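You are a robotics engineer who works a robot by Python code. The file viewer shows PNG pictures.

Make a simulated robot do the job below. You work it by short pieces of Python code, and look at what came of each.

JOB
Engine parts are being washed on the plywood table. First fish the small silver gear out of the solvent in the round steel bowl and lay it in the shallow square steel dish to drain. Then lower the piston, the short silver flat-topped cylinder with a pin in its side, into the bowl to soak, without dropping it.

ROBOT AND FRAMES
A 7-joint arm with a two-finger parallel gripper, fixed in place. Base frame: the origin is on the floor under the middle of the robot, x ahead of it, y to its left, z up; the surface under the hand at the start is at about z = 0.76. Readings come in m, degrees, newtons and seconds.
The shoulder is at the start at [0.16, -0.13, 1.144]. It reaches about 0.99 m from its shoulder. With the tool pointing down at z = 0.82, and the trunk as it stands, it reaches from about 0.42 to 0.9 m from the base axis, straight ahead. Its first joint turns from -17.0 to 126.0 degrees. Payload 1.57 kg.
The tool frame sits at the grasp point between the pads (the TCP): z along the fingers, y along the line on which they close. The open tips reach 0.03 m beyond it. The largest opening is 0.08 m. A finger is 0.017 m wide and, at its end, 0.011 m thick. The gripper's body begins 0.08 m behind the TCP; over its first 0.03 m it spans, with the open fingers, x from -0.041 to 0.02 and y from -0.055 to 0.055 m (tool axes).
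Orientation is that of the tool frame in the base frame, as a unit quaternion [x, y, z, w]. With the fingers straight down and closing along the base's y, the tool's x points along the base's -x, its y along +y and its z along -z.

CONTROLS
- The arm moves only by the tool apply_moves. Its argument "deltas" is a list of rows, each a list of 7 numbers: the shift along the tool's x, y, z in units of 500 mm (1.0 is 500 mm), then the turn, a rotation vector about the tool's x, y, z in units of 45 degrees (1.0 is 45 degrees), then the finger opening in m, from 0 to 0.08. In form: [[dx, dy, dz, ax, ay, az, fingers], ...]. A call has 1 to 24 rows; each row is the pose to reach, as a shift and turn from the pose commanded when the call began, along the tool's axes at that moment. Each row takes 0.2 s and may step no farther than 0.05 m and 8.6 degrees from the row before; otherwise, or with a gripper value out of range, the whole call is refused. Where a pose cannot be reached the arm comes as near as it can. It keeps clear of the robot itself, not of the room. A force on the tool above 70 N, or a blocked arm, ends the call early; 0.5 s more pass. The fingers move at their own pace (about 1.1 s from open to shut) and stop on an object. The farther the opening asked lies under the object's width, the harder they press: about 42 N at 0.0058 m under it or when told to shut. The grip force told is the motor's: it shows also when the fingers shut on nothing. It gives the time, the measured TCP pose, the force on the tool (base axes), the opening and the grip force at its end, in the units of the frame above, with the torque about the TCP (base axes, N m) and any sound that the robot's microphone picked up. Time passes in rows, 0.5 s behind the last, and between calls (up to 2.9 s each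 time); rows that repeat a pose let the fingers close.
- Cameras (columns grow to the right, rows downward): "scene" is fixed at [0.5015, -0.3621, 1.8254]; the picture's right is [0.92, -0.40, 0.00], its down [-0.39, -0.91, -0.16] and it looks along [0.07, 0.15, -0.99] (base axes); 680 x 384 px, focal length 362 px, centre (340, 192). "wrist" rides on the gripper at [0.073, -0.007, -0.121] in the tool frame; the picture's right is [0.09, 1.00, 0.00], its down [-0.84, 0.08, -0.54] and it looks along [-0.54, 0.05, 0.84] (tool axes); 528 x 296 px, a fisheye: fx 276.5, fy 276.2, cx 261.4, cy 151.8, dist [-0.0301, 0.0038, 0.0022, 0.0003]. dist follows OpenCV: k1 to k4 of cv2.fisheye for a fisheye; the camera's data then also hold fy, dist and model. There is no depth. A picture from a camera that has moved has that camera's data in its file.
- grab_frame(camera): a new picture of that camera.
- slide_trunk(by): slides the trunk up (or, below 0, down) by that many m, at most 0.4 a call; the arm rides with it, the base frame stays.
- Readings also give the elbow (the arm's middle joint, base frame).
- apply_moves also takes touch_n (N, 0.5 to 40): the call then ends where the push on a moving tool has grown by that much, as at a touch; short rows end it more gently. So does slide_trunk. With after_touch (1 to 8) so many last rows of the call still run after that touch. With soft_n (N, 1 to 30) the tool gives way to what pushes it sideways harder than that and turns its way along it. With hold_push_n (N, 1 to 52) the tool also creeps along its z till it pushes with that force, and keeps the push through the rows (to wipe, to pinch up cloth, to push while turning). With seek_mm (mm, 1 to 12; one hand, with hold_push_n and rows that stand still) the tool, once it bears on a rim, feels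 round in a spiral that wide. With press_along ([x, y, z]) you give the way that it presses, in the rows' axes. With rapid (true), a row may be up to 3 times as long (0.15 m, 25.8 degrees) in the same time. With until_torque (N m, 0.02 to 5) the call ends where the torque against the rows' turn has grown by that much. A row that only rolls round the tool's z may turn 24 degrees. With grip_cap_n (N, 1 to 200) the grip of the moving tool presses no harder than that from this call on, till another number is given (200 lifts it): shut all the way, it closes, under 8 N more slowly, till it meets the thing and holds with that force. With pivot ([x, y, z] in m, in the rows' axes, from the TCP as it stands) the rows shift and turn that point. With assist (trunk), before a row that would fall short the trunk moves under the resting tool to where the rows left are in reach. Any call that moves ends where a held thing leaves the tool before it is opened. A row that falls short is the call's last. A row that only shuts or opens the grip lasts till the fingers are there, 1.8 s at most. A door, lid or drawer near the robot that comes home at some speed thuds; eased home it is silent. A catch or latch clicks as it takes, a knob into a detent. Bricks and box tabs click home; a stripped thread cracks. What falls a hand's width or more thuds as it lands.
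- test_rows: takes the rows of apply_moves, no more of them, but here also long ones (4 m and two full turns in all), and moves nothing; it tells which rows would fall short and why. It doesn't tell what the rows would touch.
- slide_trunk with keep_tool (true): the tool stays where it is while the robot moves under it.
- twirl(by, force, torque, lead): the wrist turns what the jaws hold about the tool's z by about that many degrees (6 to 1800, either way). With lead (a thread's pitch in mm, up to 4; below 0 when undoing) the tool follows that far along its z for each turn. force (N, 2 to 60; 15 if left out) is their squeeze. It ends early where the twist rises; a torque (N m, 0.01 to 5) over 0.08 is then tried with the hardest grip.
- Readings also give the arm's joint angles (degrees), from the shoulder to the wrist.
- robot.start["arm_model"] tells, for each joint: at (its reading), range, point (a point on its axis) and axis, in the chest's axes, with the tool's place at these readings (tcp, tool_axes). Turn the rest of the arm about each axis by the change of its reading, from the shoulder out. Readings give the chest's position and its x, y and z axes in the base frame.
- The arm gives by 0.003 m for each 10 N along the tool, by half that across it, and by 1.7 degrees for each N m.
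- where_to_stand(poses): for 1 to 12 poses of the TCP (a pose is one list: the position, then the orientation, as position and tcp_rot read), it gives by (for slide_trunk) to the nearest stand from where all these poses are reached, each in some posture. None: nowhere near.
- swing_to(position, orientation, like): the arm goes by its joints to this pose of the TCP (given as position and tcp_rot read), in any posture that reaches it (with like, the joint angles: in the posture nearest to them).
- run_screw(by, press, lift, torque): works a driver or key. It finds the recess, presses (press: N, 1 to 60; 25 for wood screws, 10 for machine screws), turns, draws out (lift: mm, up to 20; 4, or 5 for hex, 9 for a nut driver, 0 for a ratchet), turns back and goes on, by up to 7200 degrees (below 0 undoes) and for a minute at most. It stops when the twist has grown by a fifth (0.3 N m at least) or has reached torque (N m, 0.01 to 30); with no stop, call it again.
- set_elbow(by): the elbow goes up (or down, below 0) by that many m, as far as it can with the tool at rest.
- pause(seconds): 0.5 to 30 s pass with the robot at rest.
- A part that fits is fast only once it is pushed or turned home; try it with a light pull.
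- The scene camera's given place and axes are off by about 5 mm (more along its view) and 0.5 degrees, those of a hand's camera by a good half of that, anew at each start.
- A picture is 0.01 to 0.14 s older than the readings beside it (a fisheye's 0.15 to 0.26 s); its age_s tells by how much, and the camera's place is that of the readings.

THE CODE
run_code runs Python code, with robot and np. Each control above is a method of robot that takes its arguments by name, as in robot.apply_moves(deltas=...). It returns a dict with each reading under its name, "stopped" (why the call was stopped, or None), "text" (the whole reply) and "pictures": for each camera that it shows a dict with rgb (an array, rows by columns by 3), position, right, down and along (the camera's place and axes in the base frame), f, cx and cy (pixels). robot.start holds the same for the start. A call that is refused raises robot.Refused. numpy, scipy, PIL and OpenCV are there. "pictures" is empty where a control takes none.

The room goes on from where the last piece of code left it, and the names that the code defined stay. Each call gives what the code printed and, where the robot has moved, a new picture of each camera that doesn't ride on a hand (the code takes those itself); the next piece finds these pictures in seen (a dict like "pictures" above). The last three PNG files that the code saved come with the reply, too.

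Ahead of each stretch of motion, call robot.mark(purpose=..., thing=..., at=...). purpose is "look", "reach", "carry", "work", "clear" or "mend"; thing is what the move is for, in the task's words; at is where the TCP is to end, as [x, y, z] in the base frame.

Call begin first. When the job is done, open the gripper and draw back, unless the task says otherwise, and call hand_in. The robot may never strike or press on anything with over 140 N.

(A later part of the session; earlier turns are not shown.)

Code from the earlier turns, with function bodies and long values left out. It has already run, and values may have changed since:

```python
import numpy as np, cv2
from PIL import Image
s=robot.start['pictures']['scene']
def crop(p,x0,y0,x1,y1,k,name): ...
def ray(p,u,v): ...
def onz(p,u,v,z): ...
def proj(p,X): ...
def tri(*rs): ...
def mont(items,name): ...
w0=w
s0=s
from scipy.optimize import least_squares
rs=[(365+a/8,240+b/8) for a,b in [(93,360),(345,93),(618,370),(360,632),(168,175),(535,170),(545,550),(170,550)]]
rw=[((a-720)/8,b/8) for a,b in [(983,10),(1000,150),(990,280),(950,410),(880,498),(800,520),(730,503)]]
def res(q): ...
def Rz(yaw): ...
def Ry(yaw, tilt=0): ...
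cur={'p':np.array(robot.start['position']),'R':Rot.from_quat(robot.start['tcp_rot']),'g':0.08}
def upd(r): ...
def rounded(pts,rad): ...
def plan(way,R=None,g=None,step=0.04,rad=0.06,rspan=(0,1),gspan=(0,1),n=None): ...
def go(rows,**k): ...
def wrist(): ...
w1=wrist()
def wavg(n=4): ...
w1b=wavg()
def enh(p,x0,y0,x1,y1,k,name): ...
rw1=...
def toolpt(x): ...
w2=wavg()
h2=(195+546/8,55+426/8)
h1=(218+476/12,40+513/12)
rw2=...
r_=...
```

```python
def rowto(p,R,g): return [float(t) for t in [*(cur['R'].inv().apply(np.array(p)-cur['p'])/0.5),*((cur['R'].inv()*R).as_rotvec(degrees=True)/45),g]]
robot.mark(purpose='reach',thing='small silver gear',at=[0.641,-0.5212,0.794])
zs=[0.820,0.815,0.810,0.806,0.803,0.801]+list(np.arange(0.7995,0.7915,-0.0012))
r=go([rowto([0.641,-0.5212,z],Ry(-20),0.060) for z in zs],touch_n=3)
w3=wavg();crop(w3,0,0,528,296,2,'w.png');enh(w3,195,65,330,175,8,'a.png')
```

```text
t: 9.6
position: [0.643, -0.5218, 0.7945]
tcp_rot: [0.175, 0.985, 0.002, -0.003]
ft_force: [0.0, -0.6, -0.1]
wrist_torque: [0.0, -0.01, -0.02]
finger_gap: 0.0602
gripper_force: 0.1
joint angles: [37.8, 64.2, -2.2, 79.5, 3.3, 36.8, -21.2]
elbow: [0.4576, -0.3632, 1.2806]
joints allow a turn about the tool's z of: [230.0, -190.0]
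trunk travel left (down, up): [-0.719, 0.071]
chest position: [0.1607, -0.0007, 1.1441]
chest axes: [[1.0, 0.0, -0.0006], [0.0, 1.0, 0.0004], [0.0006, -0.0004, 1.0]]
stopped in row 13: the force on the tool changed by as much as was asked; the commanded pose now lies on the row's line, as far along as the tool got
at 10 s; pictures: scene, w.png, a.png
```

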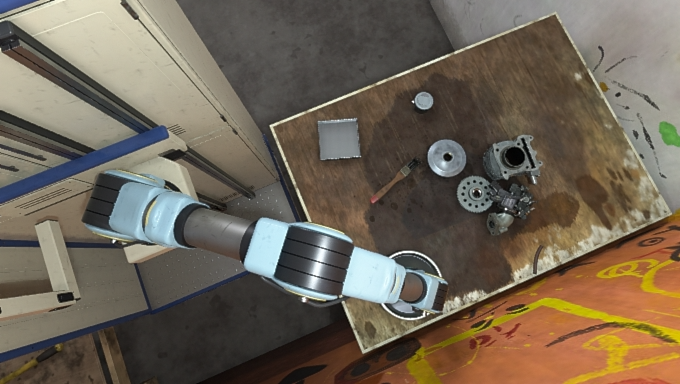

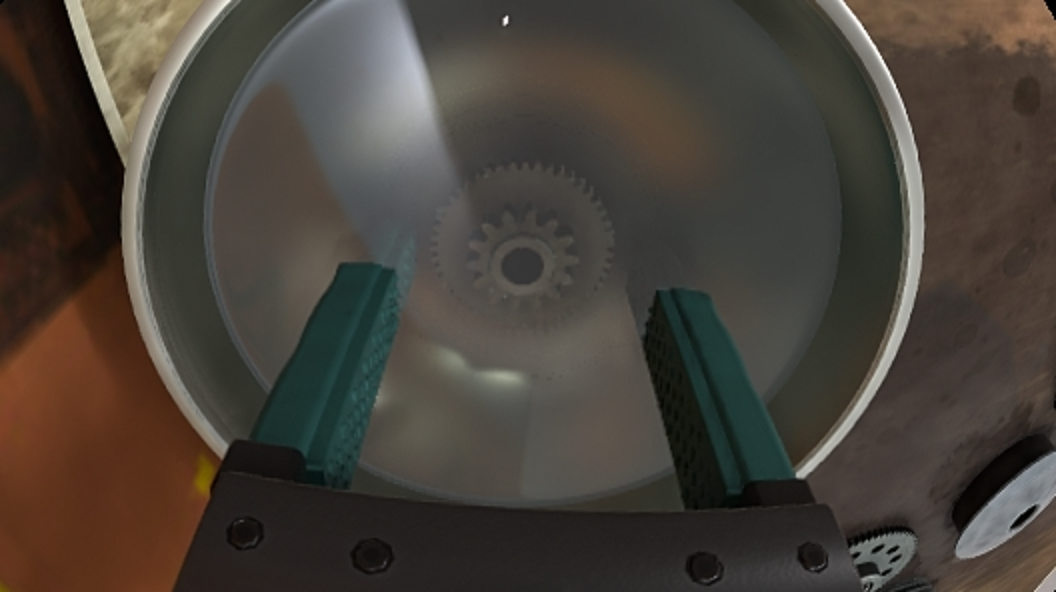

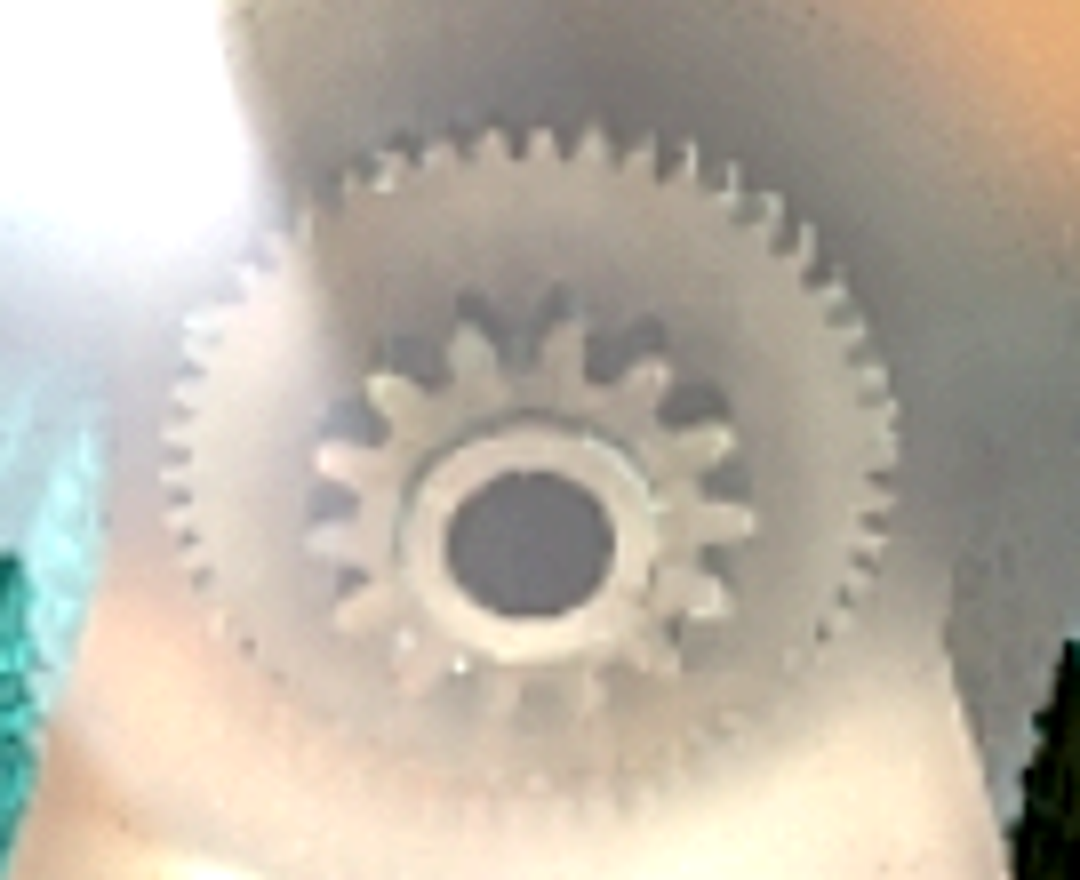

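```python
h3=(195+530/8,65+545/8)
print(tri(ray(w2,*h2),ray(w3,*h3)),tri(ray(w1b,*h1),ray(w3,*h3)))
for z in (0.765,0.77,0.775,0.78,0.785):
    pts=np.array([onz(w3,195+a/8,65+b/8,z) for a,b in [(160,475),(185,325),(265,235),(390,155),(540,130),(690,155),(810,232),(885,372),(900,480),(870,580),(215,630),(520,815)]])
    f=least_squares(lambda q:np.linalg.norm(pts[:,:2]-q[:2],axis=1)-q[2],[.64,-.52,.025]).x
    print(z,onz(w3,*h3,z),f,cur['R'].inv().apply(np.r_[f[:2],z]-cur['p']))
```

```text
(array([ 0.6393, -0.5213,  0.786 ]), [np.float64(0.0004133095579714266), np.float64(0.00041330955797138144)]) (array([ 0.6375, -0.522 ,  0.7889]), [np.float64(0.0007442594780763059), np.float64(0.0007442594780765759)])
0.765 [ 0.6501 -0.5245  0.765 ] [ 0.6456 -0.5233  0.0289] [-0.0031 -0.0006  0.0295]
0.77 [ 0.6475 -0.5238  0.77  ] [ 0.6431 -0.5226  0.028 ] [-0.0005 -0.0008  0.0245]
0.775 [ 0.6449 -0.5232  0.775 ] [ 0.6406 -0.522   0.027 ] [ 0.002  -0.0011  0.0195]
0.78 [ 0.6423 -0.5225  0.78  ] [ 0.6381 -0.5214  0.0261] [ 0.0046 -0.0013  0.0145]
0.785 [ 0.6396 -0.5218  0.785 ] [ 0.6357 -0.5207  0.0251] [ 0.0072 -0.0015  0.0095]
at 10 s; pictures: none, as the robot has not moved
```

```python
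robot.mark(purpose='reach',thing='small silver gear',at=[0.6405,-0.5212,0.795])
r=go([rowto([0.6405,-0.5212,0.795],cur['R'],g) for g in (0.056,0.044,0.044)])
w4=wavg(2);crop(w4,0,0,528,296,2,'w.png');enh(w4,195,65,330,175,8,'a.png')
```

```text
t: 10.5
position: [0.6377, -0.5206, 0.7947]
tcp_rot: [0.175, 0.985, 0.002, -0.003]
ft_force: [0.3, 0.0, -0.5]
mean force: [0.55, 0.28, -0.02]
wrist_torque: [0.01, -0.02, -0.02]
finger_gap: 0.0484
gripper_force: 32.5
joint angles: [37.9, 63.9, -2.1, 80.3, 3.3, 36.3, -21.3]
elbow: [0.4561, -0.3644, 1.2854]
joints allow a turn about the tool's z of: [230.0, -190.0]
trunk travel left (down, up): [-0.719, 0.071]
chest position: [0.1607, -0.0007, 1.1441]
chest axes: [[1.0, 0.0, -0.0006], [0.0, 1.0, 0.0004], [0.0006, -0.0004, 1.0]]
at 11 s; pictures: scene, w.png, a.png
```

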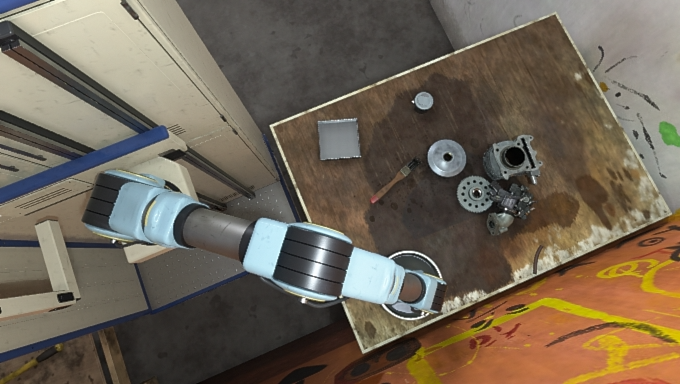

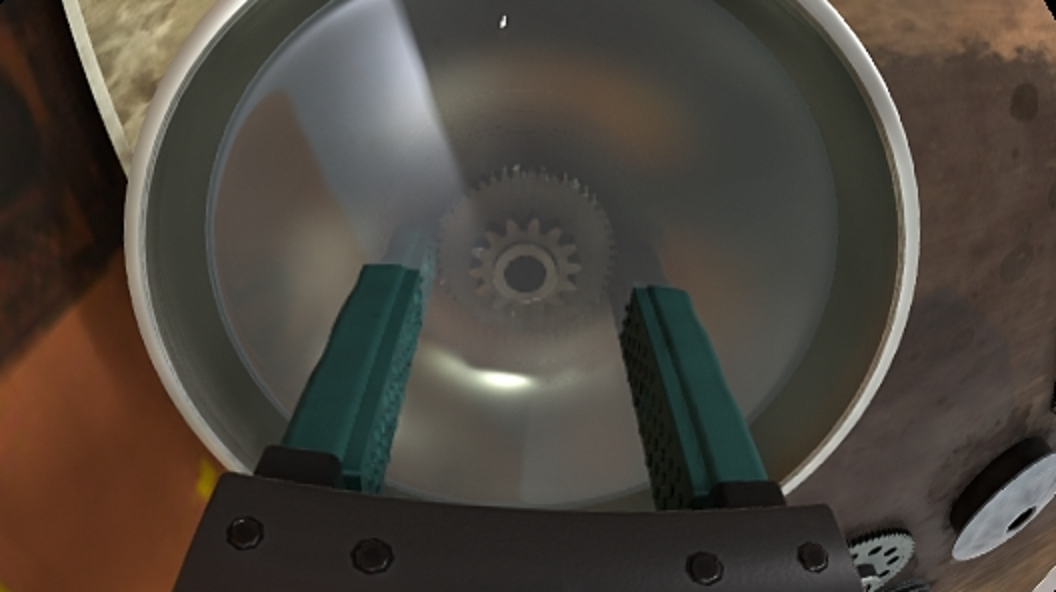

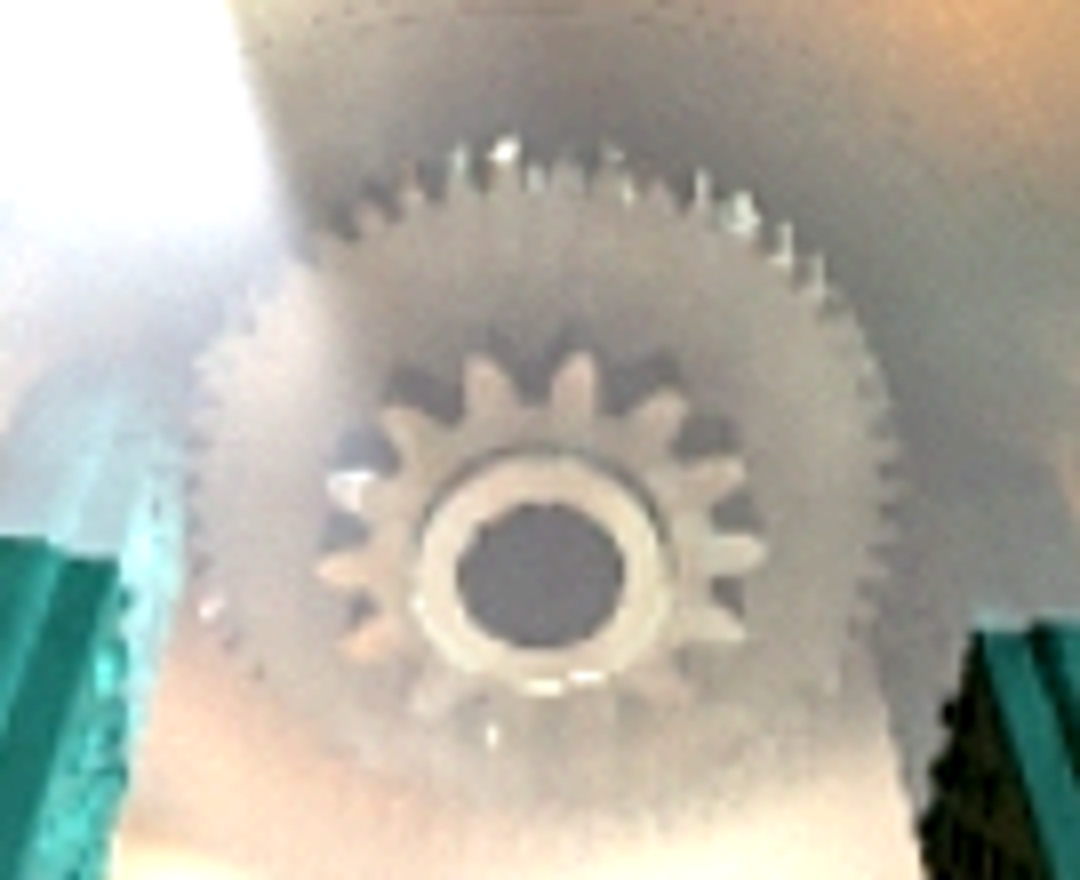

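```python
robot.mark(purpose='carry',thing='small silver gear',at=[0.632,-0.057,0.797])
cur['g']=0.041
r=go(plan([[0.638,-0.5206,0.885]],Ry(-20),0.041,step=0.015))
w5=wrist();crop(w5,0,0,528,296,2,'a.png')
if r['stopped'] is None and r['finger_gap']>0.045:
    r=go(plan([[0.637,-0.46,0.905],[0.632,-0.057,0.905],[0.632,-0.057,0.835]],Ry(-20),0.041,step=0.036,rad=0.07))
    w6=wavg();crop(w6,0,0,528,296,2,'w.png')
```

```text
t: 12.8
position: [0.6391, -0.5205, 0.8855]
tcp_rot: [0.176, 0.984, 0.002, 0.001]
ft_force: [-0.3, -0.5, -1.2]
wrist_torque: [0.0, 0.01, 0.0]
finger_gap: 0.048
gripper_force: 41.4
joint angles: [37.9, 54.1, -2.2, 83.9, 2.9, 42.1, -21.1]
elbow: [0.4338, -0.3431, 1.3507]
joints allow a turn about the tool's z of: [230.0, -190.0]
trunk travel left (down, up): [-0.719, 0.071]
chest position: [0.1607, -0.0007, 1.1441]
chest axes: [[1.0, 0.0, -0.0006], [0.0, 1.0, 0.0003], [0.0006, -0.0003, 1.0]]
t: 16.9
position: [0.6305, -0.0566, 0.8319]
tcp_rot: [0.173, 0.985, -0.002, 0.0]
ft_force: [-0.9, -0.5, -0.7]
wrist_torque: [-0.04, 0.02, -0.02]
finger_gap: 0.048
gripper_force: 41.0
joint angles: [-7.2, 48.3, 2.2, 113.5, -5.7, 18.2, 33.9]
elbow: [0.4847, -0.0895, 1.3852]
joints allow a turn about the tool's z of: [160.0, -260.0]
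trunk travel left (down, up): [-0.719, 0.071]
chest position: [0.1603, -0.0004, 1.1455]
chest axes: [[1.0, 0.0001, -0.0006], [-0.0001, 1.0, -0.0003], [0.0006, 0.0003, 1.0]]
at 17 s; pictures: scene, a.png, w.png
```

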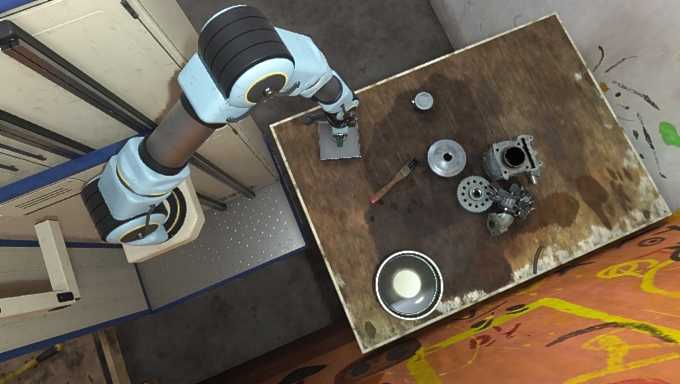

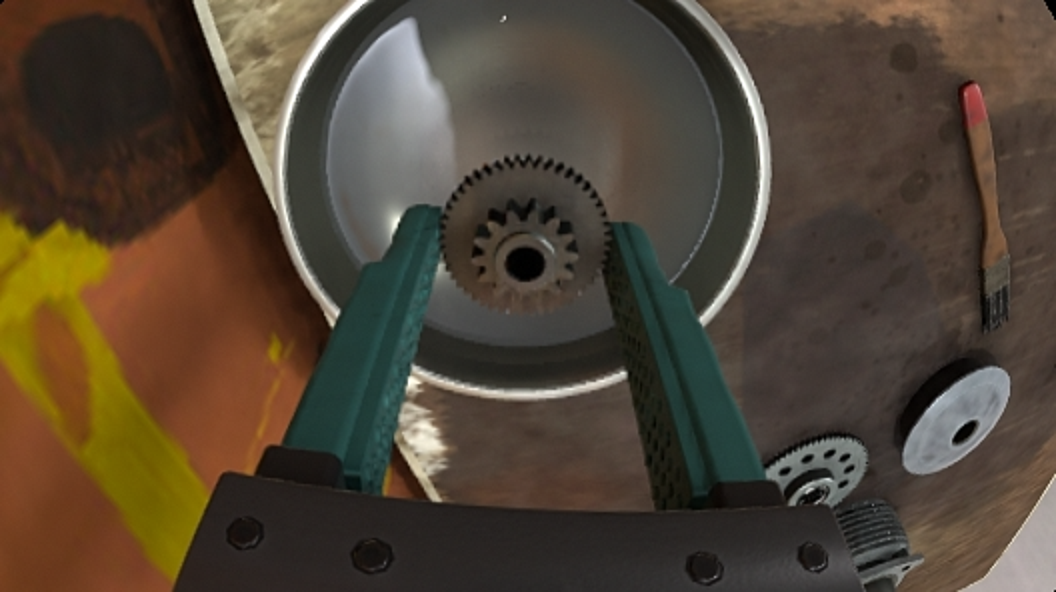

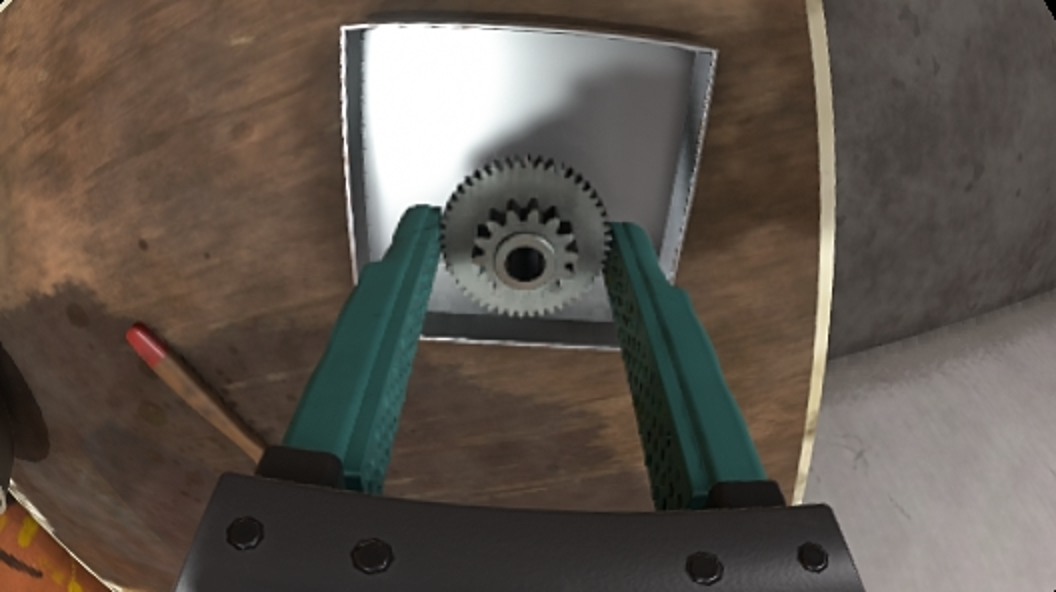

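```python
a=tri(ray(w6,342/2,27/2),ray(s,310+10.2,160));b=tri(ray(w6,717/2,49/2),ray(s,317.8,121));print(a,b)
for z in (0.775,0.78,0.785):
    A,B,C=onz(w6,171,13.5,z),onz(w6,358.5,24.5,z),onz(w6,258,172.5,z);print(z,np.linalg.norm(A-B),np.linalg.norm((A+B)/2-C),((A+B)/2+C)/2)
c=((onz(w6,171,13.5,.78)+onz(w6,358.5,24.5,.78))/2+onz(w6,258,172.5,.78))/2
assert np.linalg.norm(c[:2]-cur['p'][:2])<0.012
zs=[0.827,0.822,0.817,0.812,0.807,0.803,0.800]+list(np.arange(0.7985,0.785,-0.0012))
r=go([rowto([0.631,-0.0566,z],Ry(-20),0.041) for z in zs],touch_n=3)
w7=wavg(2);crop(w7,0,0,528,296,2,'w.png')
```

```text
(array([ 0.5537, -0.0923,  0.7865]), [np.float64(0.0008777239478640497), np.float64(0.0008777239478642164)]) (array([0.5961, 0.0312, 0.7501]), [np.float64(0.0039725016015337246), np.float64(0.003972501601533671)])
0.775 0.12131084218968234 0.12225323253562967 [ 0.6295 -0.0561  0.775 ]
0.78 0.11788591722667606 0.11880170140814147 [ 0.6274 -0.0556  0.78  ]
0.785 0.11446099226366975 0.11535017028065338 [ 0.6254 -0.0551  0.785 ]
t: 20.5
position: [0.629, -0.0572, 0.7918]
tcp_rot: [0.173, 0.985, -0.002, 0.0]
ft_force: [0.2, -0.2, -0.8]
wrist_torque: [-0.03, 0.03, 0.02]
finger_gap: 0.048
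gripper_force: 42.2
joint angles: [-7.7, 53.5, 1.6, 111.8, -5.7, 14.8, 34.0]
elbow: [0.5075, -0.0839, 1.354]
joints allow a turn about the tool's z of: [160.0, -260.0]
trunk travel left (down, up): [-0.72, 0.07]
chest position: [0.1603, -0.0004, 1.1453]
chest axes: [[1.0, 0.0, -0.0006], [0.0, 1.0, -0.0003], [0.0006, 0.0003, 1.0]]
stopped in row 15: the force on the tool changed by as much as was asked; the commanded pose now lies on the row's line, as far along as the tool got
at 20 s; pictures: scene, w.png
```

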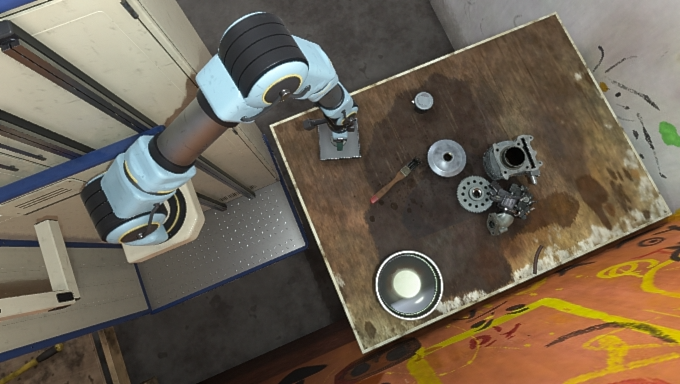

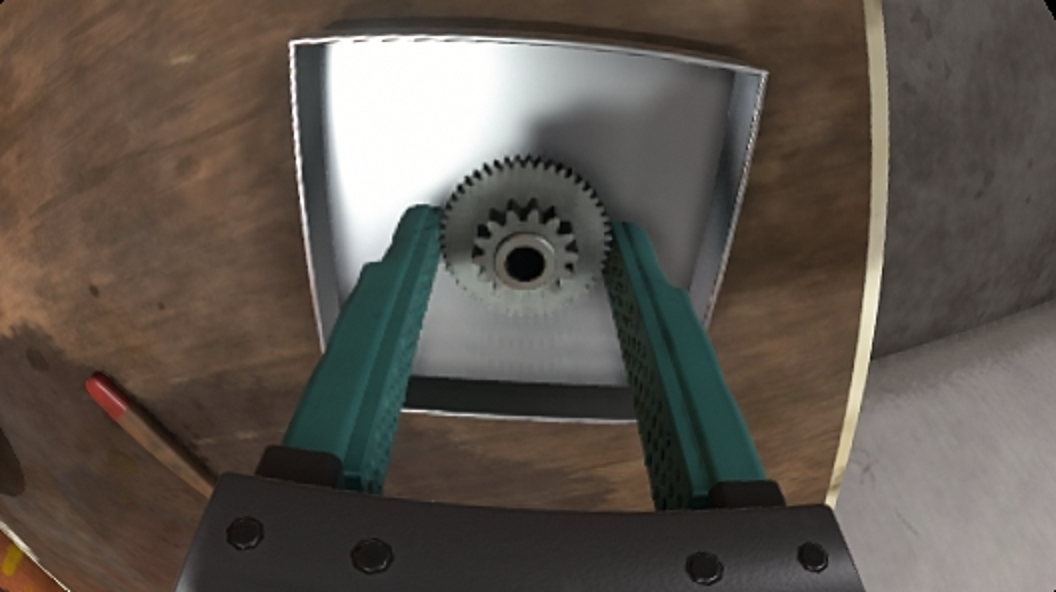

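```python
robot.mark(purpose='clear',thing='small silver gear',at=[0.629,-0.0572,0.835])
p=cur['p'].copy()
r=go([rowto(p+[0,0,dz],cur['R'],0.064) for dz in (0,0.004,0.014,0.03,0.043)])
pre=[0.895,-0.050,0.856]
rows=plan([[0.66,-0.056,0.885],[0.885,-0.047,0.895],pre],Ry(-25,10),0.08,step=0.036,rad=0.06)
t=robot.test_rows(deltas=rows)['text'];print(t)
if t.startswith('every'):
    robot.mark(purpose='reach',thing='piston',at=pre)
    r=go(rows)
    w8=wavg();crop(w8,0,0,528,296,2,'w.png');crop(w8,195,45,330,165,8,'a.png')
```

```text
t: 22.2
position: [0.629, -0.0578, 0.8354]
tcp_rot: [0.173, 0.985, -0.002, 0.0]
ft_force: [0.2, 0.0, -0.5]
wrist_torque: [0.01, 0.01, -0.04]
finger_gap: 0.0644
gripper_force: 0.1
joint angles: [-7.2, 47.8, 2.1, 113.7, -5.4, 18.6, 33.6]
elbow: [0.4804, -0.0878, 1.388]
joints allow a turn about the tool's z of: [160.0, -260.0]
trunk travel left (down, up): [-0.72, 0.07]
chest position: [0.1603, -0.0004, 1.1453]
chest axes: [[1.0, 0.0, -0.0006], [0.0, 1.0, -0.0003], [0.0006, 0.0003, 1.0]]
every row is in reach
t: 25.0
position: [0.896, -0.0482, 0.8543]
tcp_rot: [0.213, 0.973, -0.019, 0.081]
ft_force: [-0.1, -0.3, 0.1]
wrist_torque: [0.0, 0.03, 0.02]
finger_gap: 0.0788
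gripper_force: 0.0
joint angles: [-6.1, 69.9, 4.1, 54.8, -12.3, 47.8, 39.6]
elbow: [0.5498, -0.0847, 1.2456]
joints allow a turn about the tool's z of: [140.0, -230.0]
trunk travel left (down, up): [-0.72, 0.07]
chest position: [0.1605, -0.0004, 1.1453]
chest axes: [[1.0, 0.0, -0.0008], [0.0, 1.0, -0.0003], [0.0008, 0.0003, 1.0]]
at 25 s; pictures: scene, w.png, a.png
```

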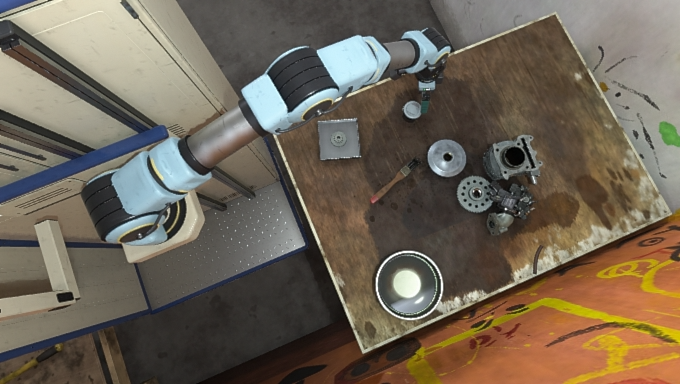

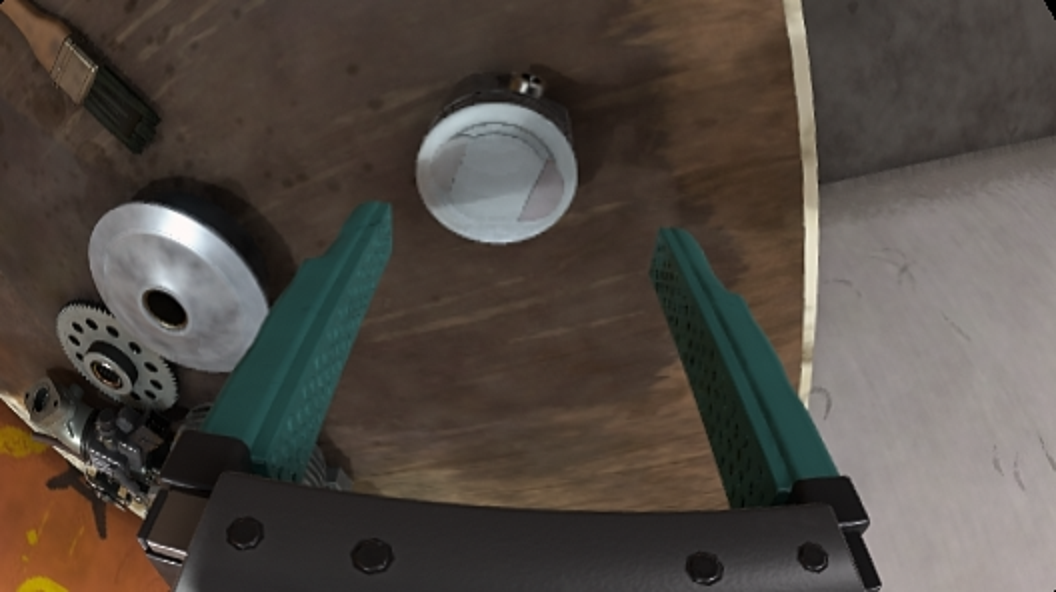

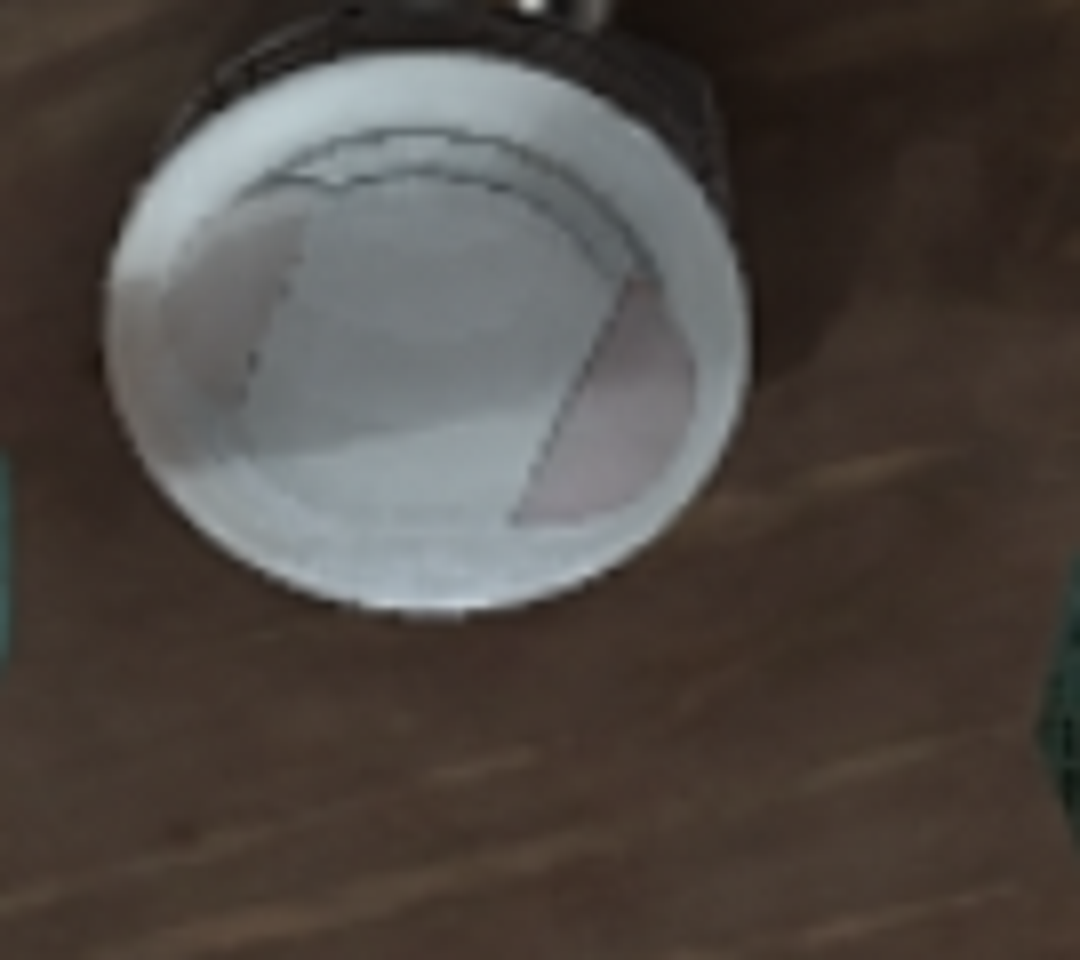

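```python
s8=robot.grab_frame(camera='scene')['pictures']['scene']
mont([(s0,390,80,445,130,10),(s8,390,80,445,130,10)],'a.png')
w8b=wavg()
g=dict(w8b);g['rgb']=(255*(w8b['rgb']/255.)**0.55).astype(np.uint8);crop(g,195,20,305,130,8,'b.png')
pe=[(195+a/8,45+b/8) for a,b in [(105,320),(140,195),(250,95),(430,50),(600,100),(715,210),(752,340),(715,470),(600,572),(430,615),(260,570),(145,455)]]
for z in (0.79,0.795,0.80,0.805,0.81):
    pts=np.array([onz(w8,*uv,z) for uv in pe])
    f=least_squares(lambda q:np.linalg.norm(pts[:,:2]-q[:2],axis=1)-q[2],[.87,-.05,.025]).x
    print(z,f,onz(s8,412,110,z),onz(s0,424.1,100.75,z))
print(onz(w8,264,42,0.778))
d=np.abs(s8['rgb'].astype(int)-s0['rgb']).sum(2);crop(np.clip(d*2,0,255).astype(np.uint8),260,0,680,384,2,'c.png')
```

```text
0.79 [ 0.8954 -0.0603  0.0289] [ 0.8681 -0.0603  0.79  ] [ 0.9142 -0.0482  0.79  ]
0.795 [ 0.8929 -0.059   0.0281] [ 0.8663 -0.0618  0.795 ] [ 0.9122 -0.0497  0.795 ]
0.8 [ 0.8903 -0.0577  0.0273] [ 0.8645 -0.0632  0.8   ] [ 0.9102 -0.0512  0.8   ]
0.805 [ 0.8878 -0.0564  0.0264] [ 0.8628 -0.0647  0.805 ] [ 0.9082 -0.0527  0.805 ]
0.81 [ 0.8853 -0.0552  0.0256] [ 0.861  -0.0661  0.81  ] [ 0.9062 -0.0542  0.81  ]
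[ 0.8693 -0.0395  0.778 ]
at 25 s; pictures: a.png, b.png, c.png
```

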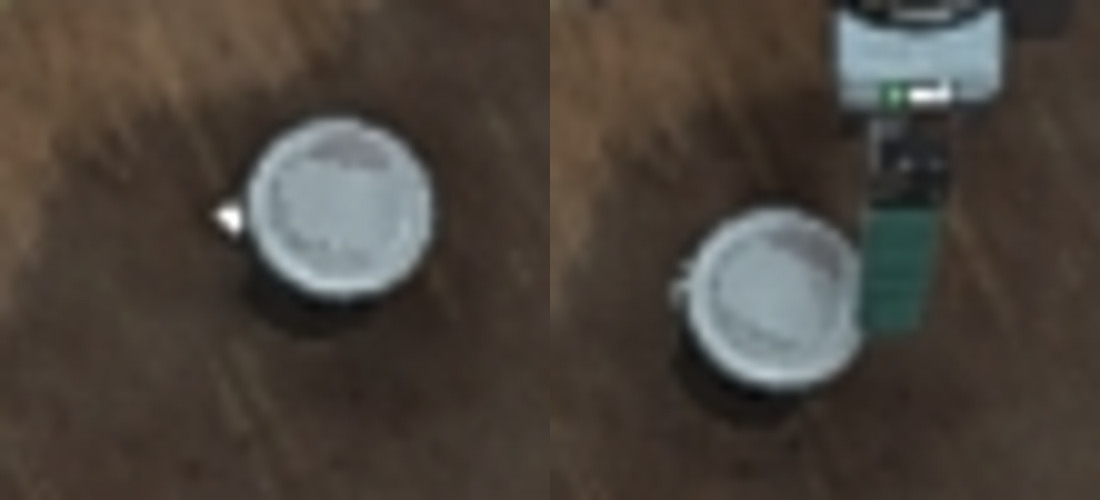

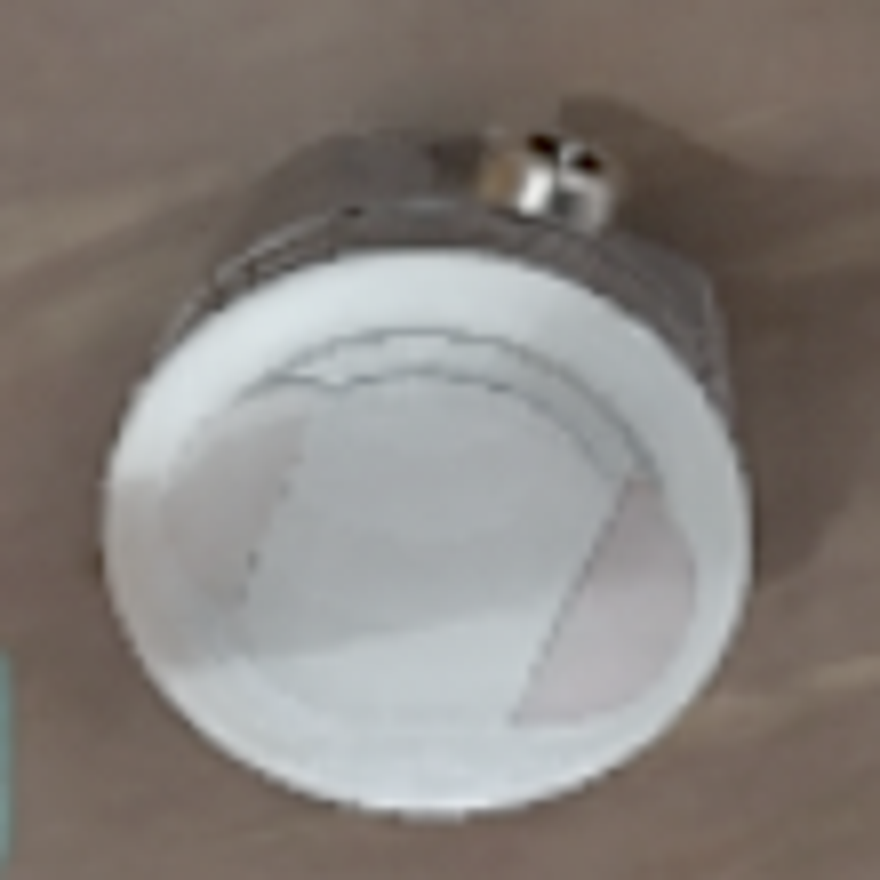

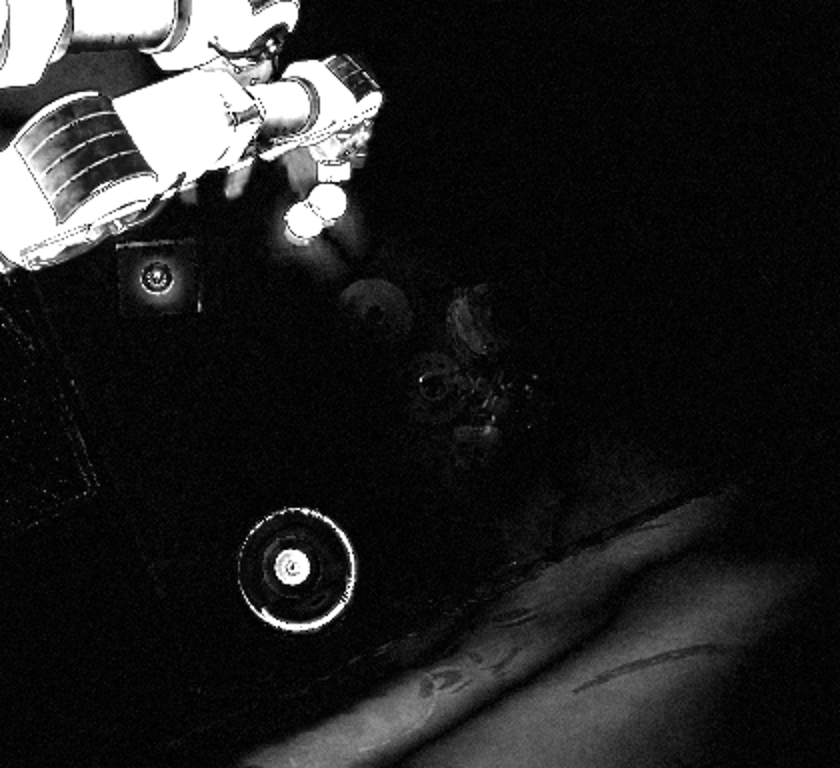

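```python
print(w8['age_s'],w8b['age_s'],s8['age_s'])
r=upd(robot.pause(seconds=0.6));print(r['text'])
s9=robot.grab_frame(camera='scene')['pictures']['scene'];w9=wavg()
mont([(s8,390,80,445,130,10),(s9,390,80,445,130,10)],'a.png');crop(w9,0,0,528,296,2,'w.png')
g=dict(w9);g['rgb']=(255*(w9['rgb']/255.)**0.55).astype(np.uint8);crop(g,175,0,295,120,8,'b.png')
```

```text
0.229 0.229 0.099
t: 25.9
position: [0.8959, -0.0482, 0.8548]
tcp_rot: [0.213, 0.973, -0.019, 0.082]
ft_force: [-0.2, 0.7, 0.4]
mean force: [0.24, -0.15, -0.1]
wrist_torque: [-0.01, -0.05, 0.01]
finger_gap: 0.0788
gripper_force: 0.0
joint angles: [-6.1, 69.8, 4.1, 54.9, -12.3, 47.7, 39.7]
elbow: [0.5494, -0.0856, 1.249]
trunk travel left (down, up): [-0.72, 0.07]
chest position: [0.1605, -0.0004, 1.1453]
chest axes: [[1.0, 0.0, -0.0007], [0.0, 1.0, -0.0003], [0.0007, 0.0003, 1.0]]
at 26 s; pictures: scene, a.png, w.png, b.png
```

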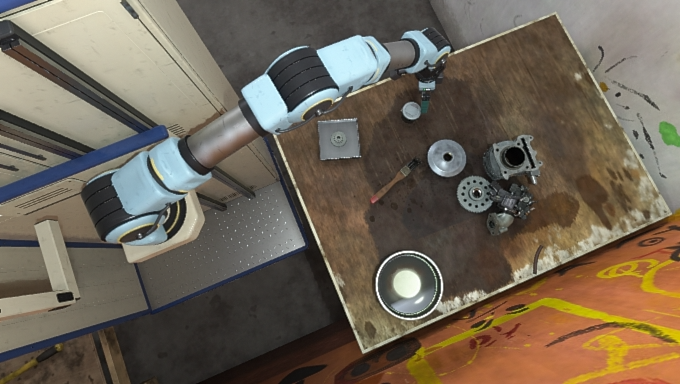

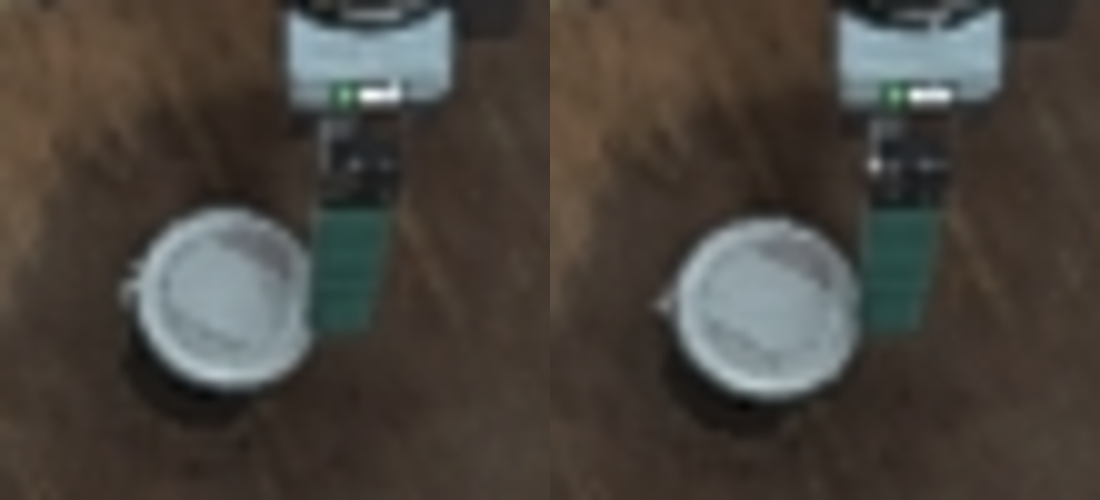

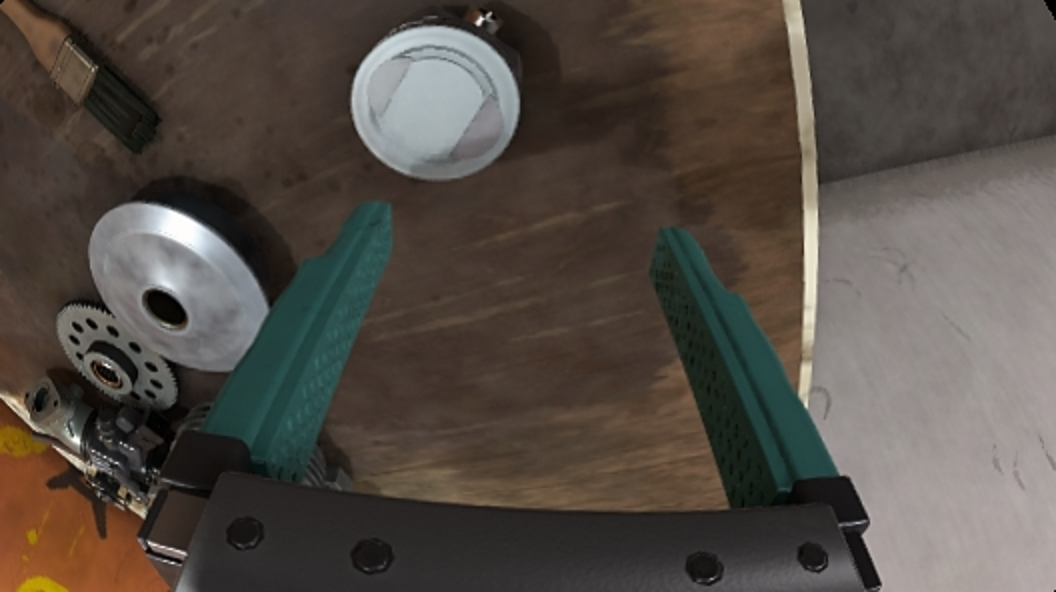

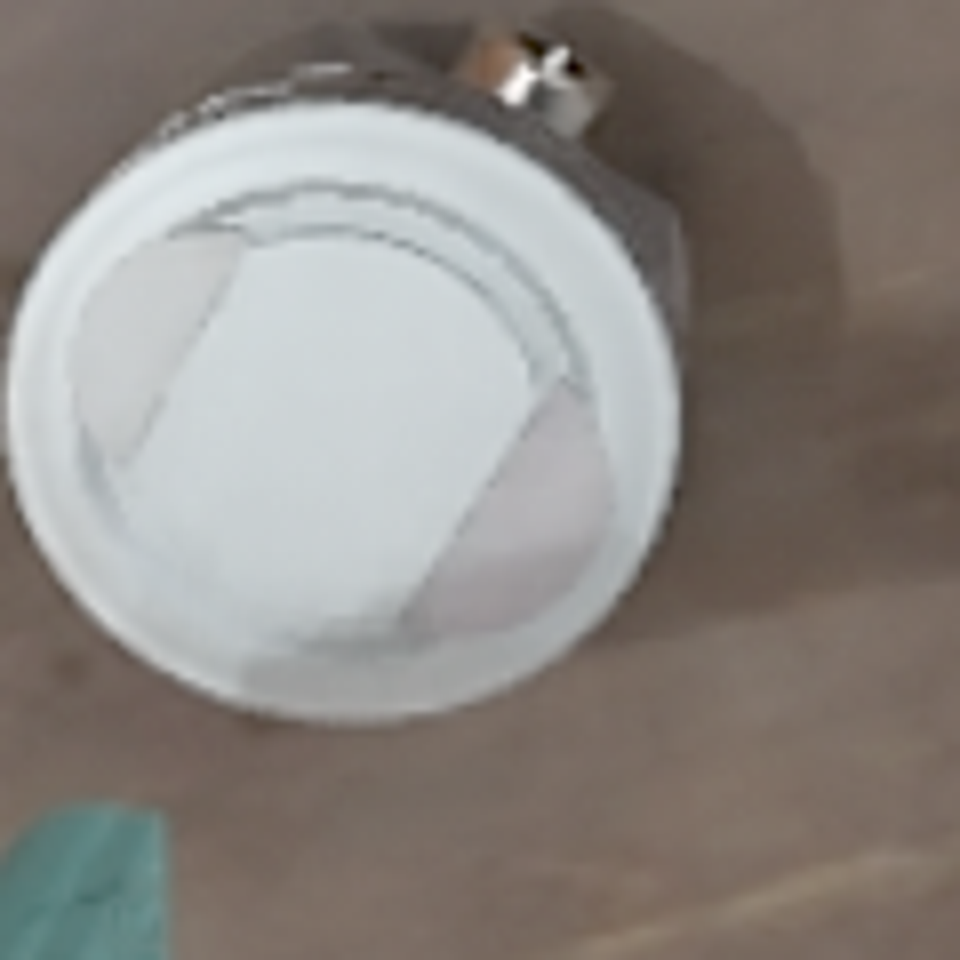

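```python
s10=robot.grab_frame(camera='scene')['pictures']['scene'];w10=wavg()
print(np.abs(w10['rgb'][:100,170:270].astype(int)-w9['rgb'][:100,170:270]).mean())
pe=[(175+a/8,b/8) for a,b in [(7,400),(45,255),(160,148),(335,102),(500,143),(625,260),(680,420),(635,580),(510,688),(355,722),(180,678),(50,550)]]
for z in (0.79,0.795,0.80,0.805,0.81):
    pts=np.array([onz(w9,*uv,z) for uv in pe])
    f=least_squares(lambda q:np.linalg.norm(pts[:,:2]-q[:2],axis=1)-q[2],[.87,-.05,.025]).x
    print(z,f,onz(s9,390+21.9,110.9,z))
a=onz(w9,175+560/8,380/8,.8);b=onz(w9,175+395/8,635/8,.8);print('pocket edge dir',np.degrees(np.arctan2(*(b-a)[1::-1])))
print(onz(w9,175+545/8,65/8,.78))
for yaw,tl in((-45,5),(-45,7),(-50,5),(-45,0)):
    print(yaw,tl,robot.test_rows(deltas=plan([[0.856,-0.062,0.85],[0.858,-0.065,0.80]],Ry(yaw,tl),n=10))['text'],robot.where_to_stand(poses=[[0.858,-0.065,z]+list(Ry(yaw,tl).as_quat()) for z in (0.8,0.9)])['text'])
for sp,nm in((s0,'before'),(s9,'now')):
    gr=sp['rgb'].astype(float).min(2);yy,xx=np.mgrid[:384,:680];rr=np.hypot(xx+.5-409.3,yy+.5-285)
    m=(rr>30.5)&(rr<35)&(gr>215);pts=np.array([onz(sp,x+.5,y+.5,0.828) for x,y in zip(xx[m],yy[m])])
    print(nm,least_squares(lambda q:np.linalg.norm(pts[:,:2]-q[:2],axis=1)-q[2],[.64,-.52,.09]).x)
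for wp,L in((w5,[(283,170),(305,60),(360,3),(690,5),(745,85),(764,175),(740,275),(610,380),(520,394),(430,378),(305,270)]),):
    pts=np.array([onz(wp,a/2,b/2,0.827) for a,b in L]);print(least_squares(lambda q:np.linalg.norm(pts[:,:2]-q[:2],axis=1)-q[2],[.64,-.52,.09]).x)
```

```text
5.163366666666667
0.79 [ 0.8625 -0.0701  0.0288] [ 0.8666 -0.0628  0.79  ]
0.795 [ 0.8609 -0.0685  0.0279] [ 0.8648 -0.0642  0.795 ]
0.8 [ 0.8593 -0.0669  0.0271] [ 0.8631 -0.0657  0.8   ]
0.805 [ 0.8578 -0.0654  0.0263] [ 0.8613 -0.0671  0.805 ]
0.81 [ 0.8562 -0.0638  0.0254] [ 0.8595 -0.0686  0.81  ]
pocket edge dir -51.75010156500344
[ 0.8409 -0.0438  0.78  ]
-45 5 every row is in reach by: 0.0
-45 7 every row is in reach by: 0.0
-50 5 every row is in reach by: 0.0
-45 0 every row is in reach by: 0.0
before [ 0.6376 -0.5148  0.0874]
now [ 0.6376 -0.5148  0.0874]
[ 0.6385 -0.5203  0.0893]
at 26 s; pictures: scene
```

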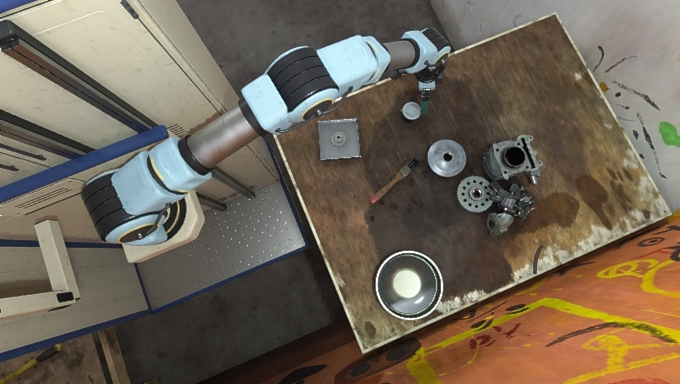

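```python
mont([(w9,165,0,275,100,5),(w10,165,0,275,100,5)],'a.png')
for wp in (w9,w10):
    m=wp['rgb'][:95,165:275].min(2)>110;yy,xx=np.nonzero(m);print(xx.mean(),yy.mean(),m.sum(),wp['position'])
```

```text
51.24598242982644 48.57745875294622 4667 [ 0.8083 -0.0162  0.9621]
51.532537067545306 49.378088962108734 4856 [ 0.8083 -0.0162  0.9621]
at 26 s; pictures: a.png
```

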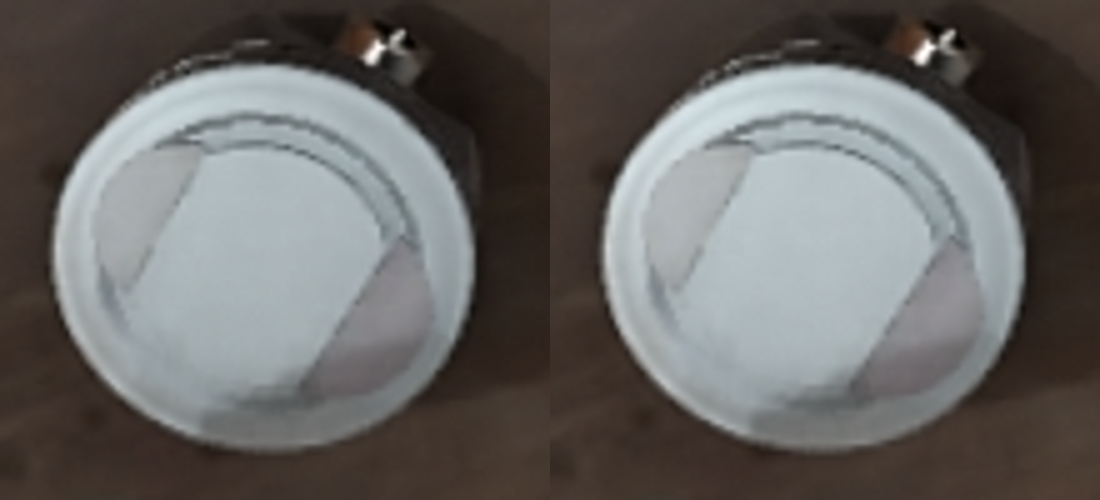

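```python
rows=plan([[0.862,-0.065,0.853],[0.860,-0.066,0.842]],Ry(-50),0.08,n=7,rad=0.02)
print(robot.test_rows(deltas=rows)['text'])
robot.mark(purpose='reach',thing='piston',at=[0.860,-0.066,0.802])
r=go(rows)
w11=wavg(2)
def overlay(wp,c,rad,name):
    im=cv2.resize(wp['rgb'],None,fx=2,fy=2,interpolation=cv2.INTER_CUBIC)
    for u,v in proj(wp,np.array([[c[0]+rad*np.cos(t),c[1]+rad*np.sin(t),c[2]] for t in np.linspace(0,6.28,30)])): cv2.circle(im,(int(round(u*2)),int(round(v*2))),1,(255,0,0),-1)
    Image.fromarray(im).save(name)
overlay(w11,[0.8593,-0.0669,0.80],0.0271,'w.png')
```

```text
every row is in reach
t: 27.6
position: [0.8595, -0.0659, 0.8429]
tcp_rot: [0.425, 0.905, 0.001, 0.003]
ft_force: [-0.5, 1.1, 0.1]
wrist_torque: [-0.04, 0.01, 0.01]
finger_gap: 0.0788
gripper_force: 0.0
joint angles: [-4.0, 69.3, 2.7, 57.4, -3.1, 52.9, 57.0]
elbow: [0.5483, -0.1015, 1.2515]
joints allow a turn about the tool's z of: [130.0, -250.0]
trunk travel left (down, up): [-0.72, 0.07]
chest position: [0.1604, -0.0004, 1.1453]
chest axes: [[1.0, 0.0, -0.0007], [0.0, 1.0, -0.0002], [0.0007, 0.0002, 1.0]]
at 28 s; pictures: scene, w.png
```

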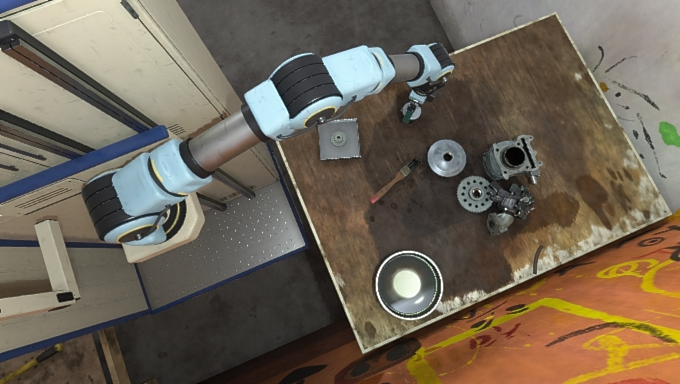

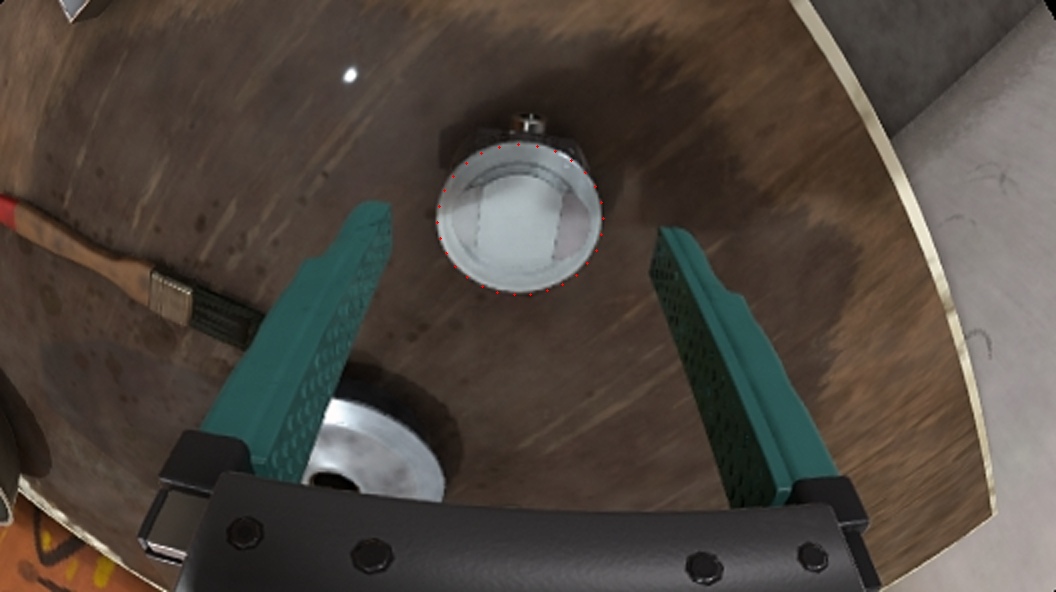

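```python
robot.mark(purpose='reach',thing='piston',at=[0.8595,-0.0657,0.802])
rows=plan([[0.8595,-0.0657,0.802]],Ry(-50),0.072,n=6,gspan=(0.4,1))
rows+=[rows[-1][:6]+[0.044]]
r=go(rows)
w12=wavg(2);crop(w12,0,0,528,296,2,'w.png')
```

```text
t: 29.8
position: [0.861, -0.0654, 0.8014]
tcp_rot: [0.419, 0.908, 0.0, 0.002]
ft_force: [0.4, 0.0, -0.2]
wrist_torque: [-0.01, 0.01, 0.01]
finger_gap: 0.0537
gripper_force: 39.7
joint angles: [-4.1, 73.9, 2.6, 54.7, -3.2, 51.3, 56.4]
elbow: [0.5575, -0.0983, 1.2214]
joints allow a turn about the tool's z of: [130.0, -250.0]
trunk travel left (down, up): [-0.72, 0.07]
chest position: [0.1605, -0.0004, 1.1453]
chest axes: [[1.0, 0.0, -0.0008], [0.0, 1.0, -0.0003], [0.0008, 0.0003, 1.0]]
at 30 s; pictures: scene, w.png
```

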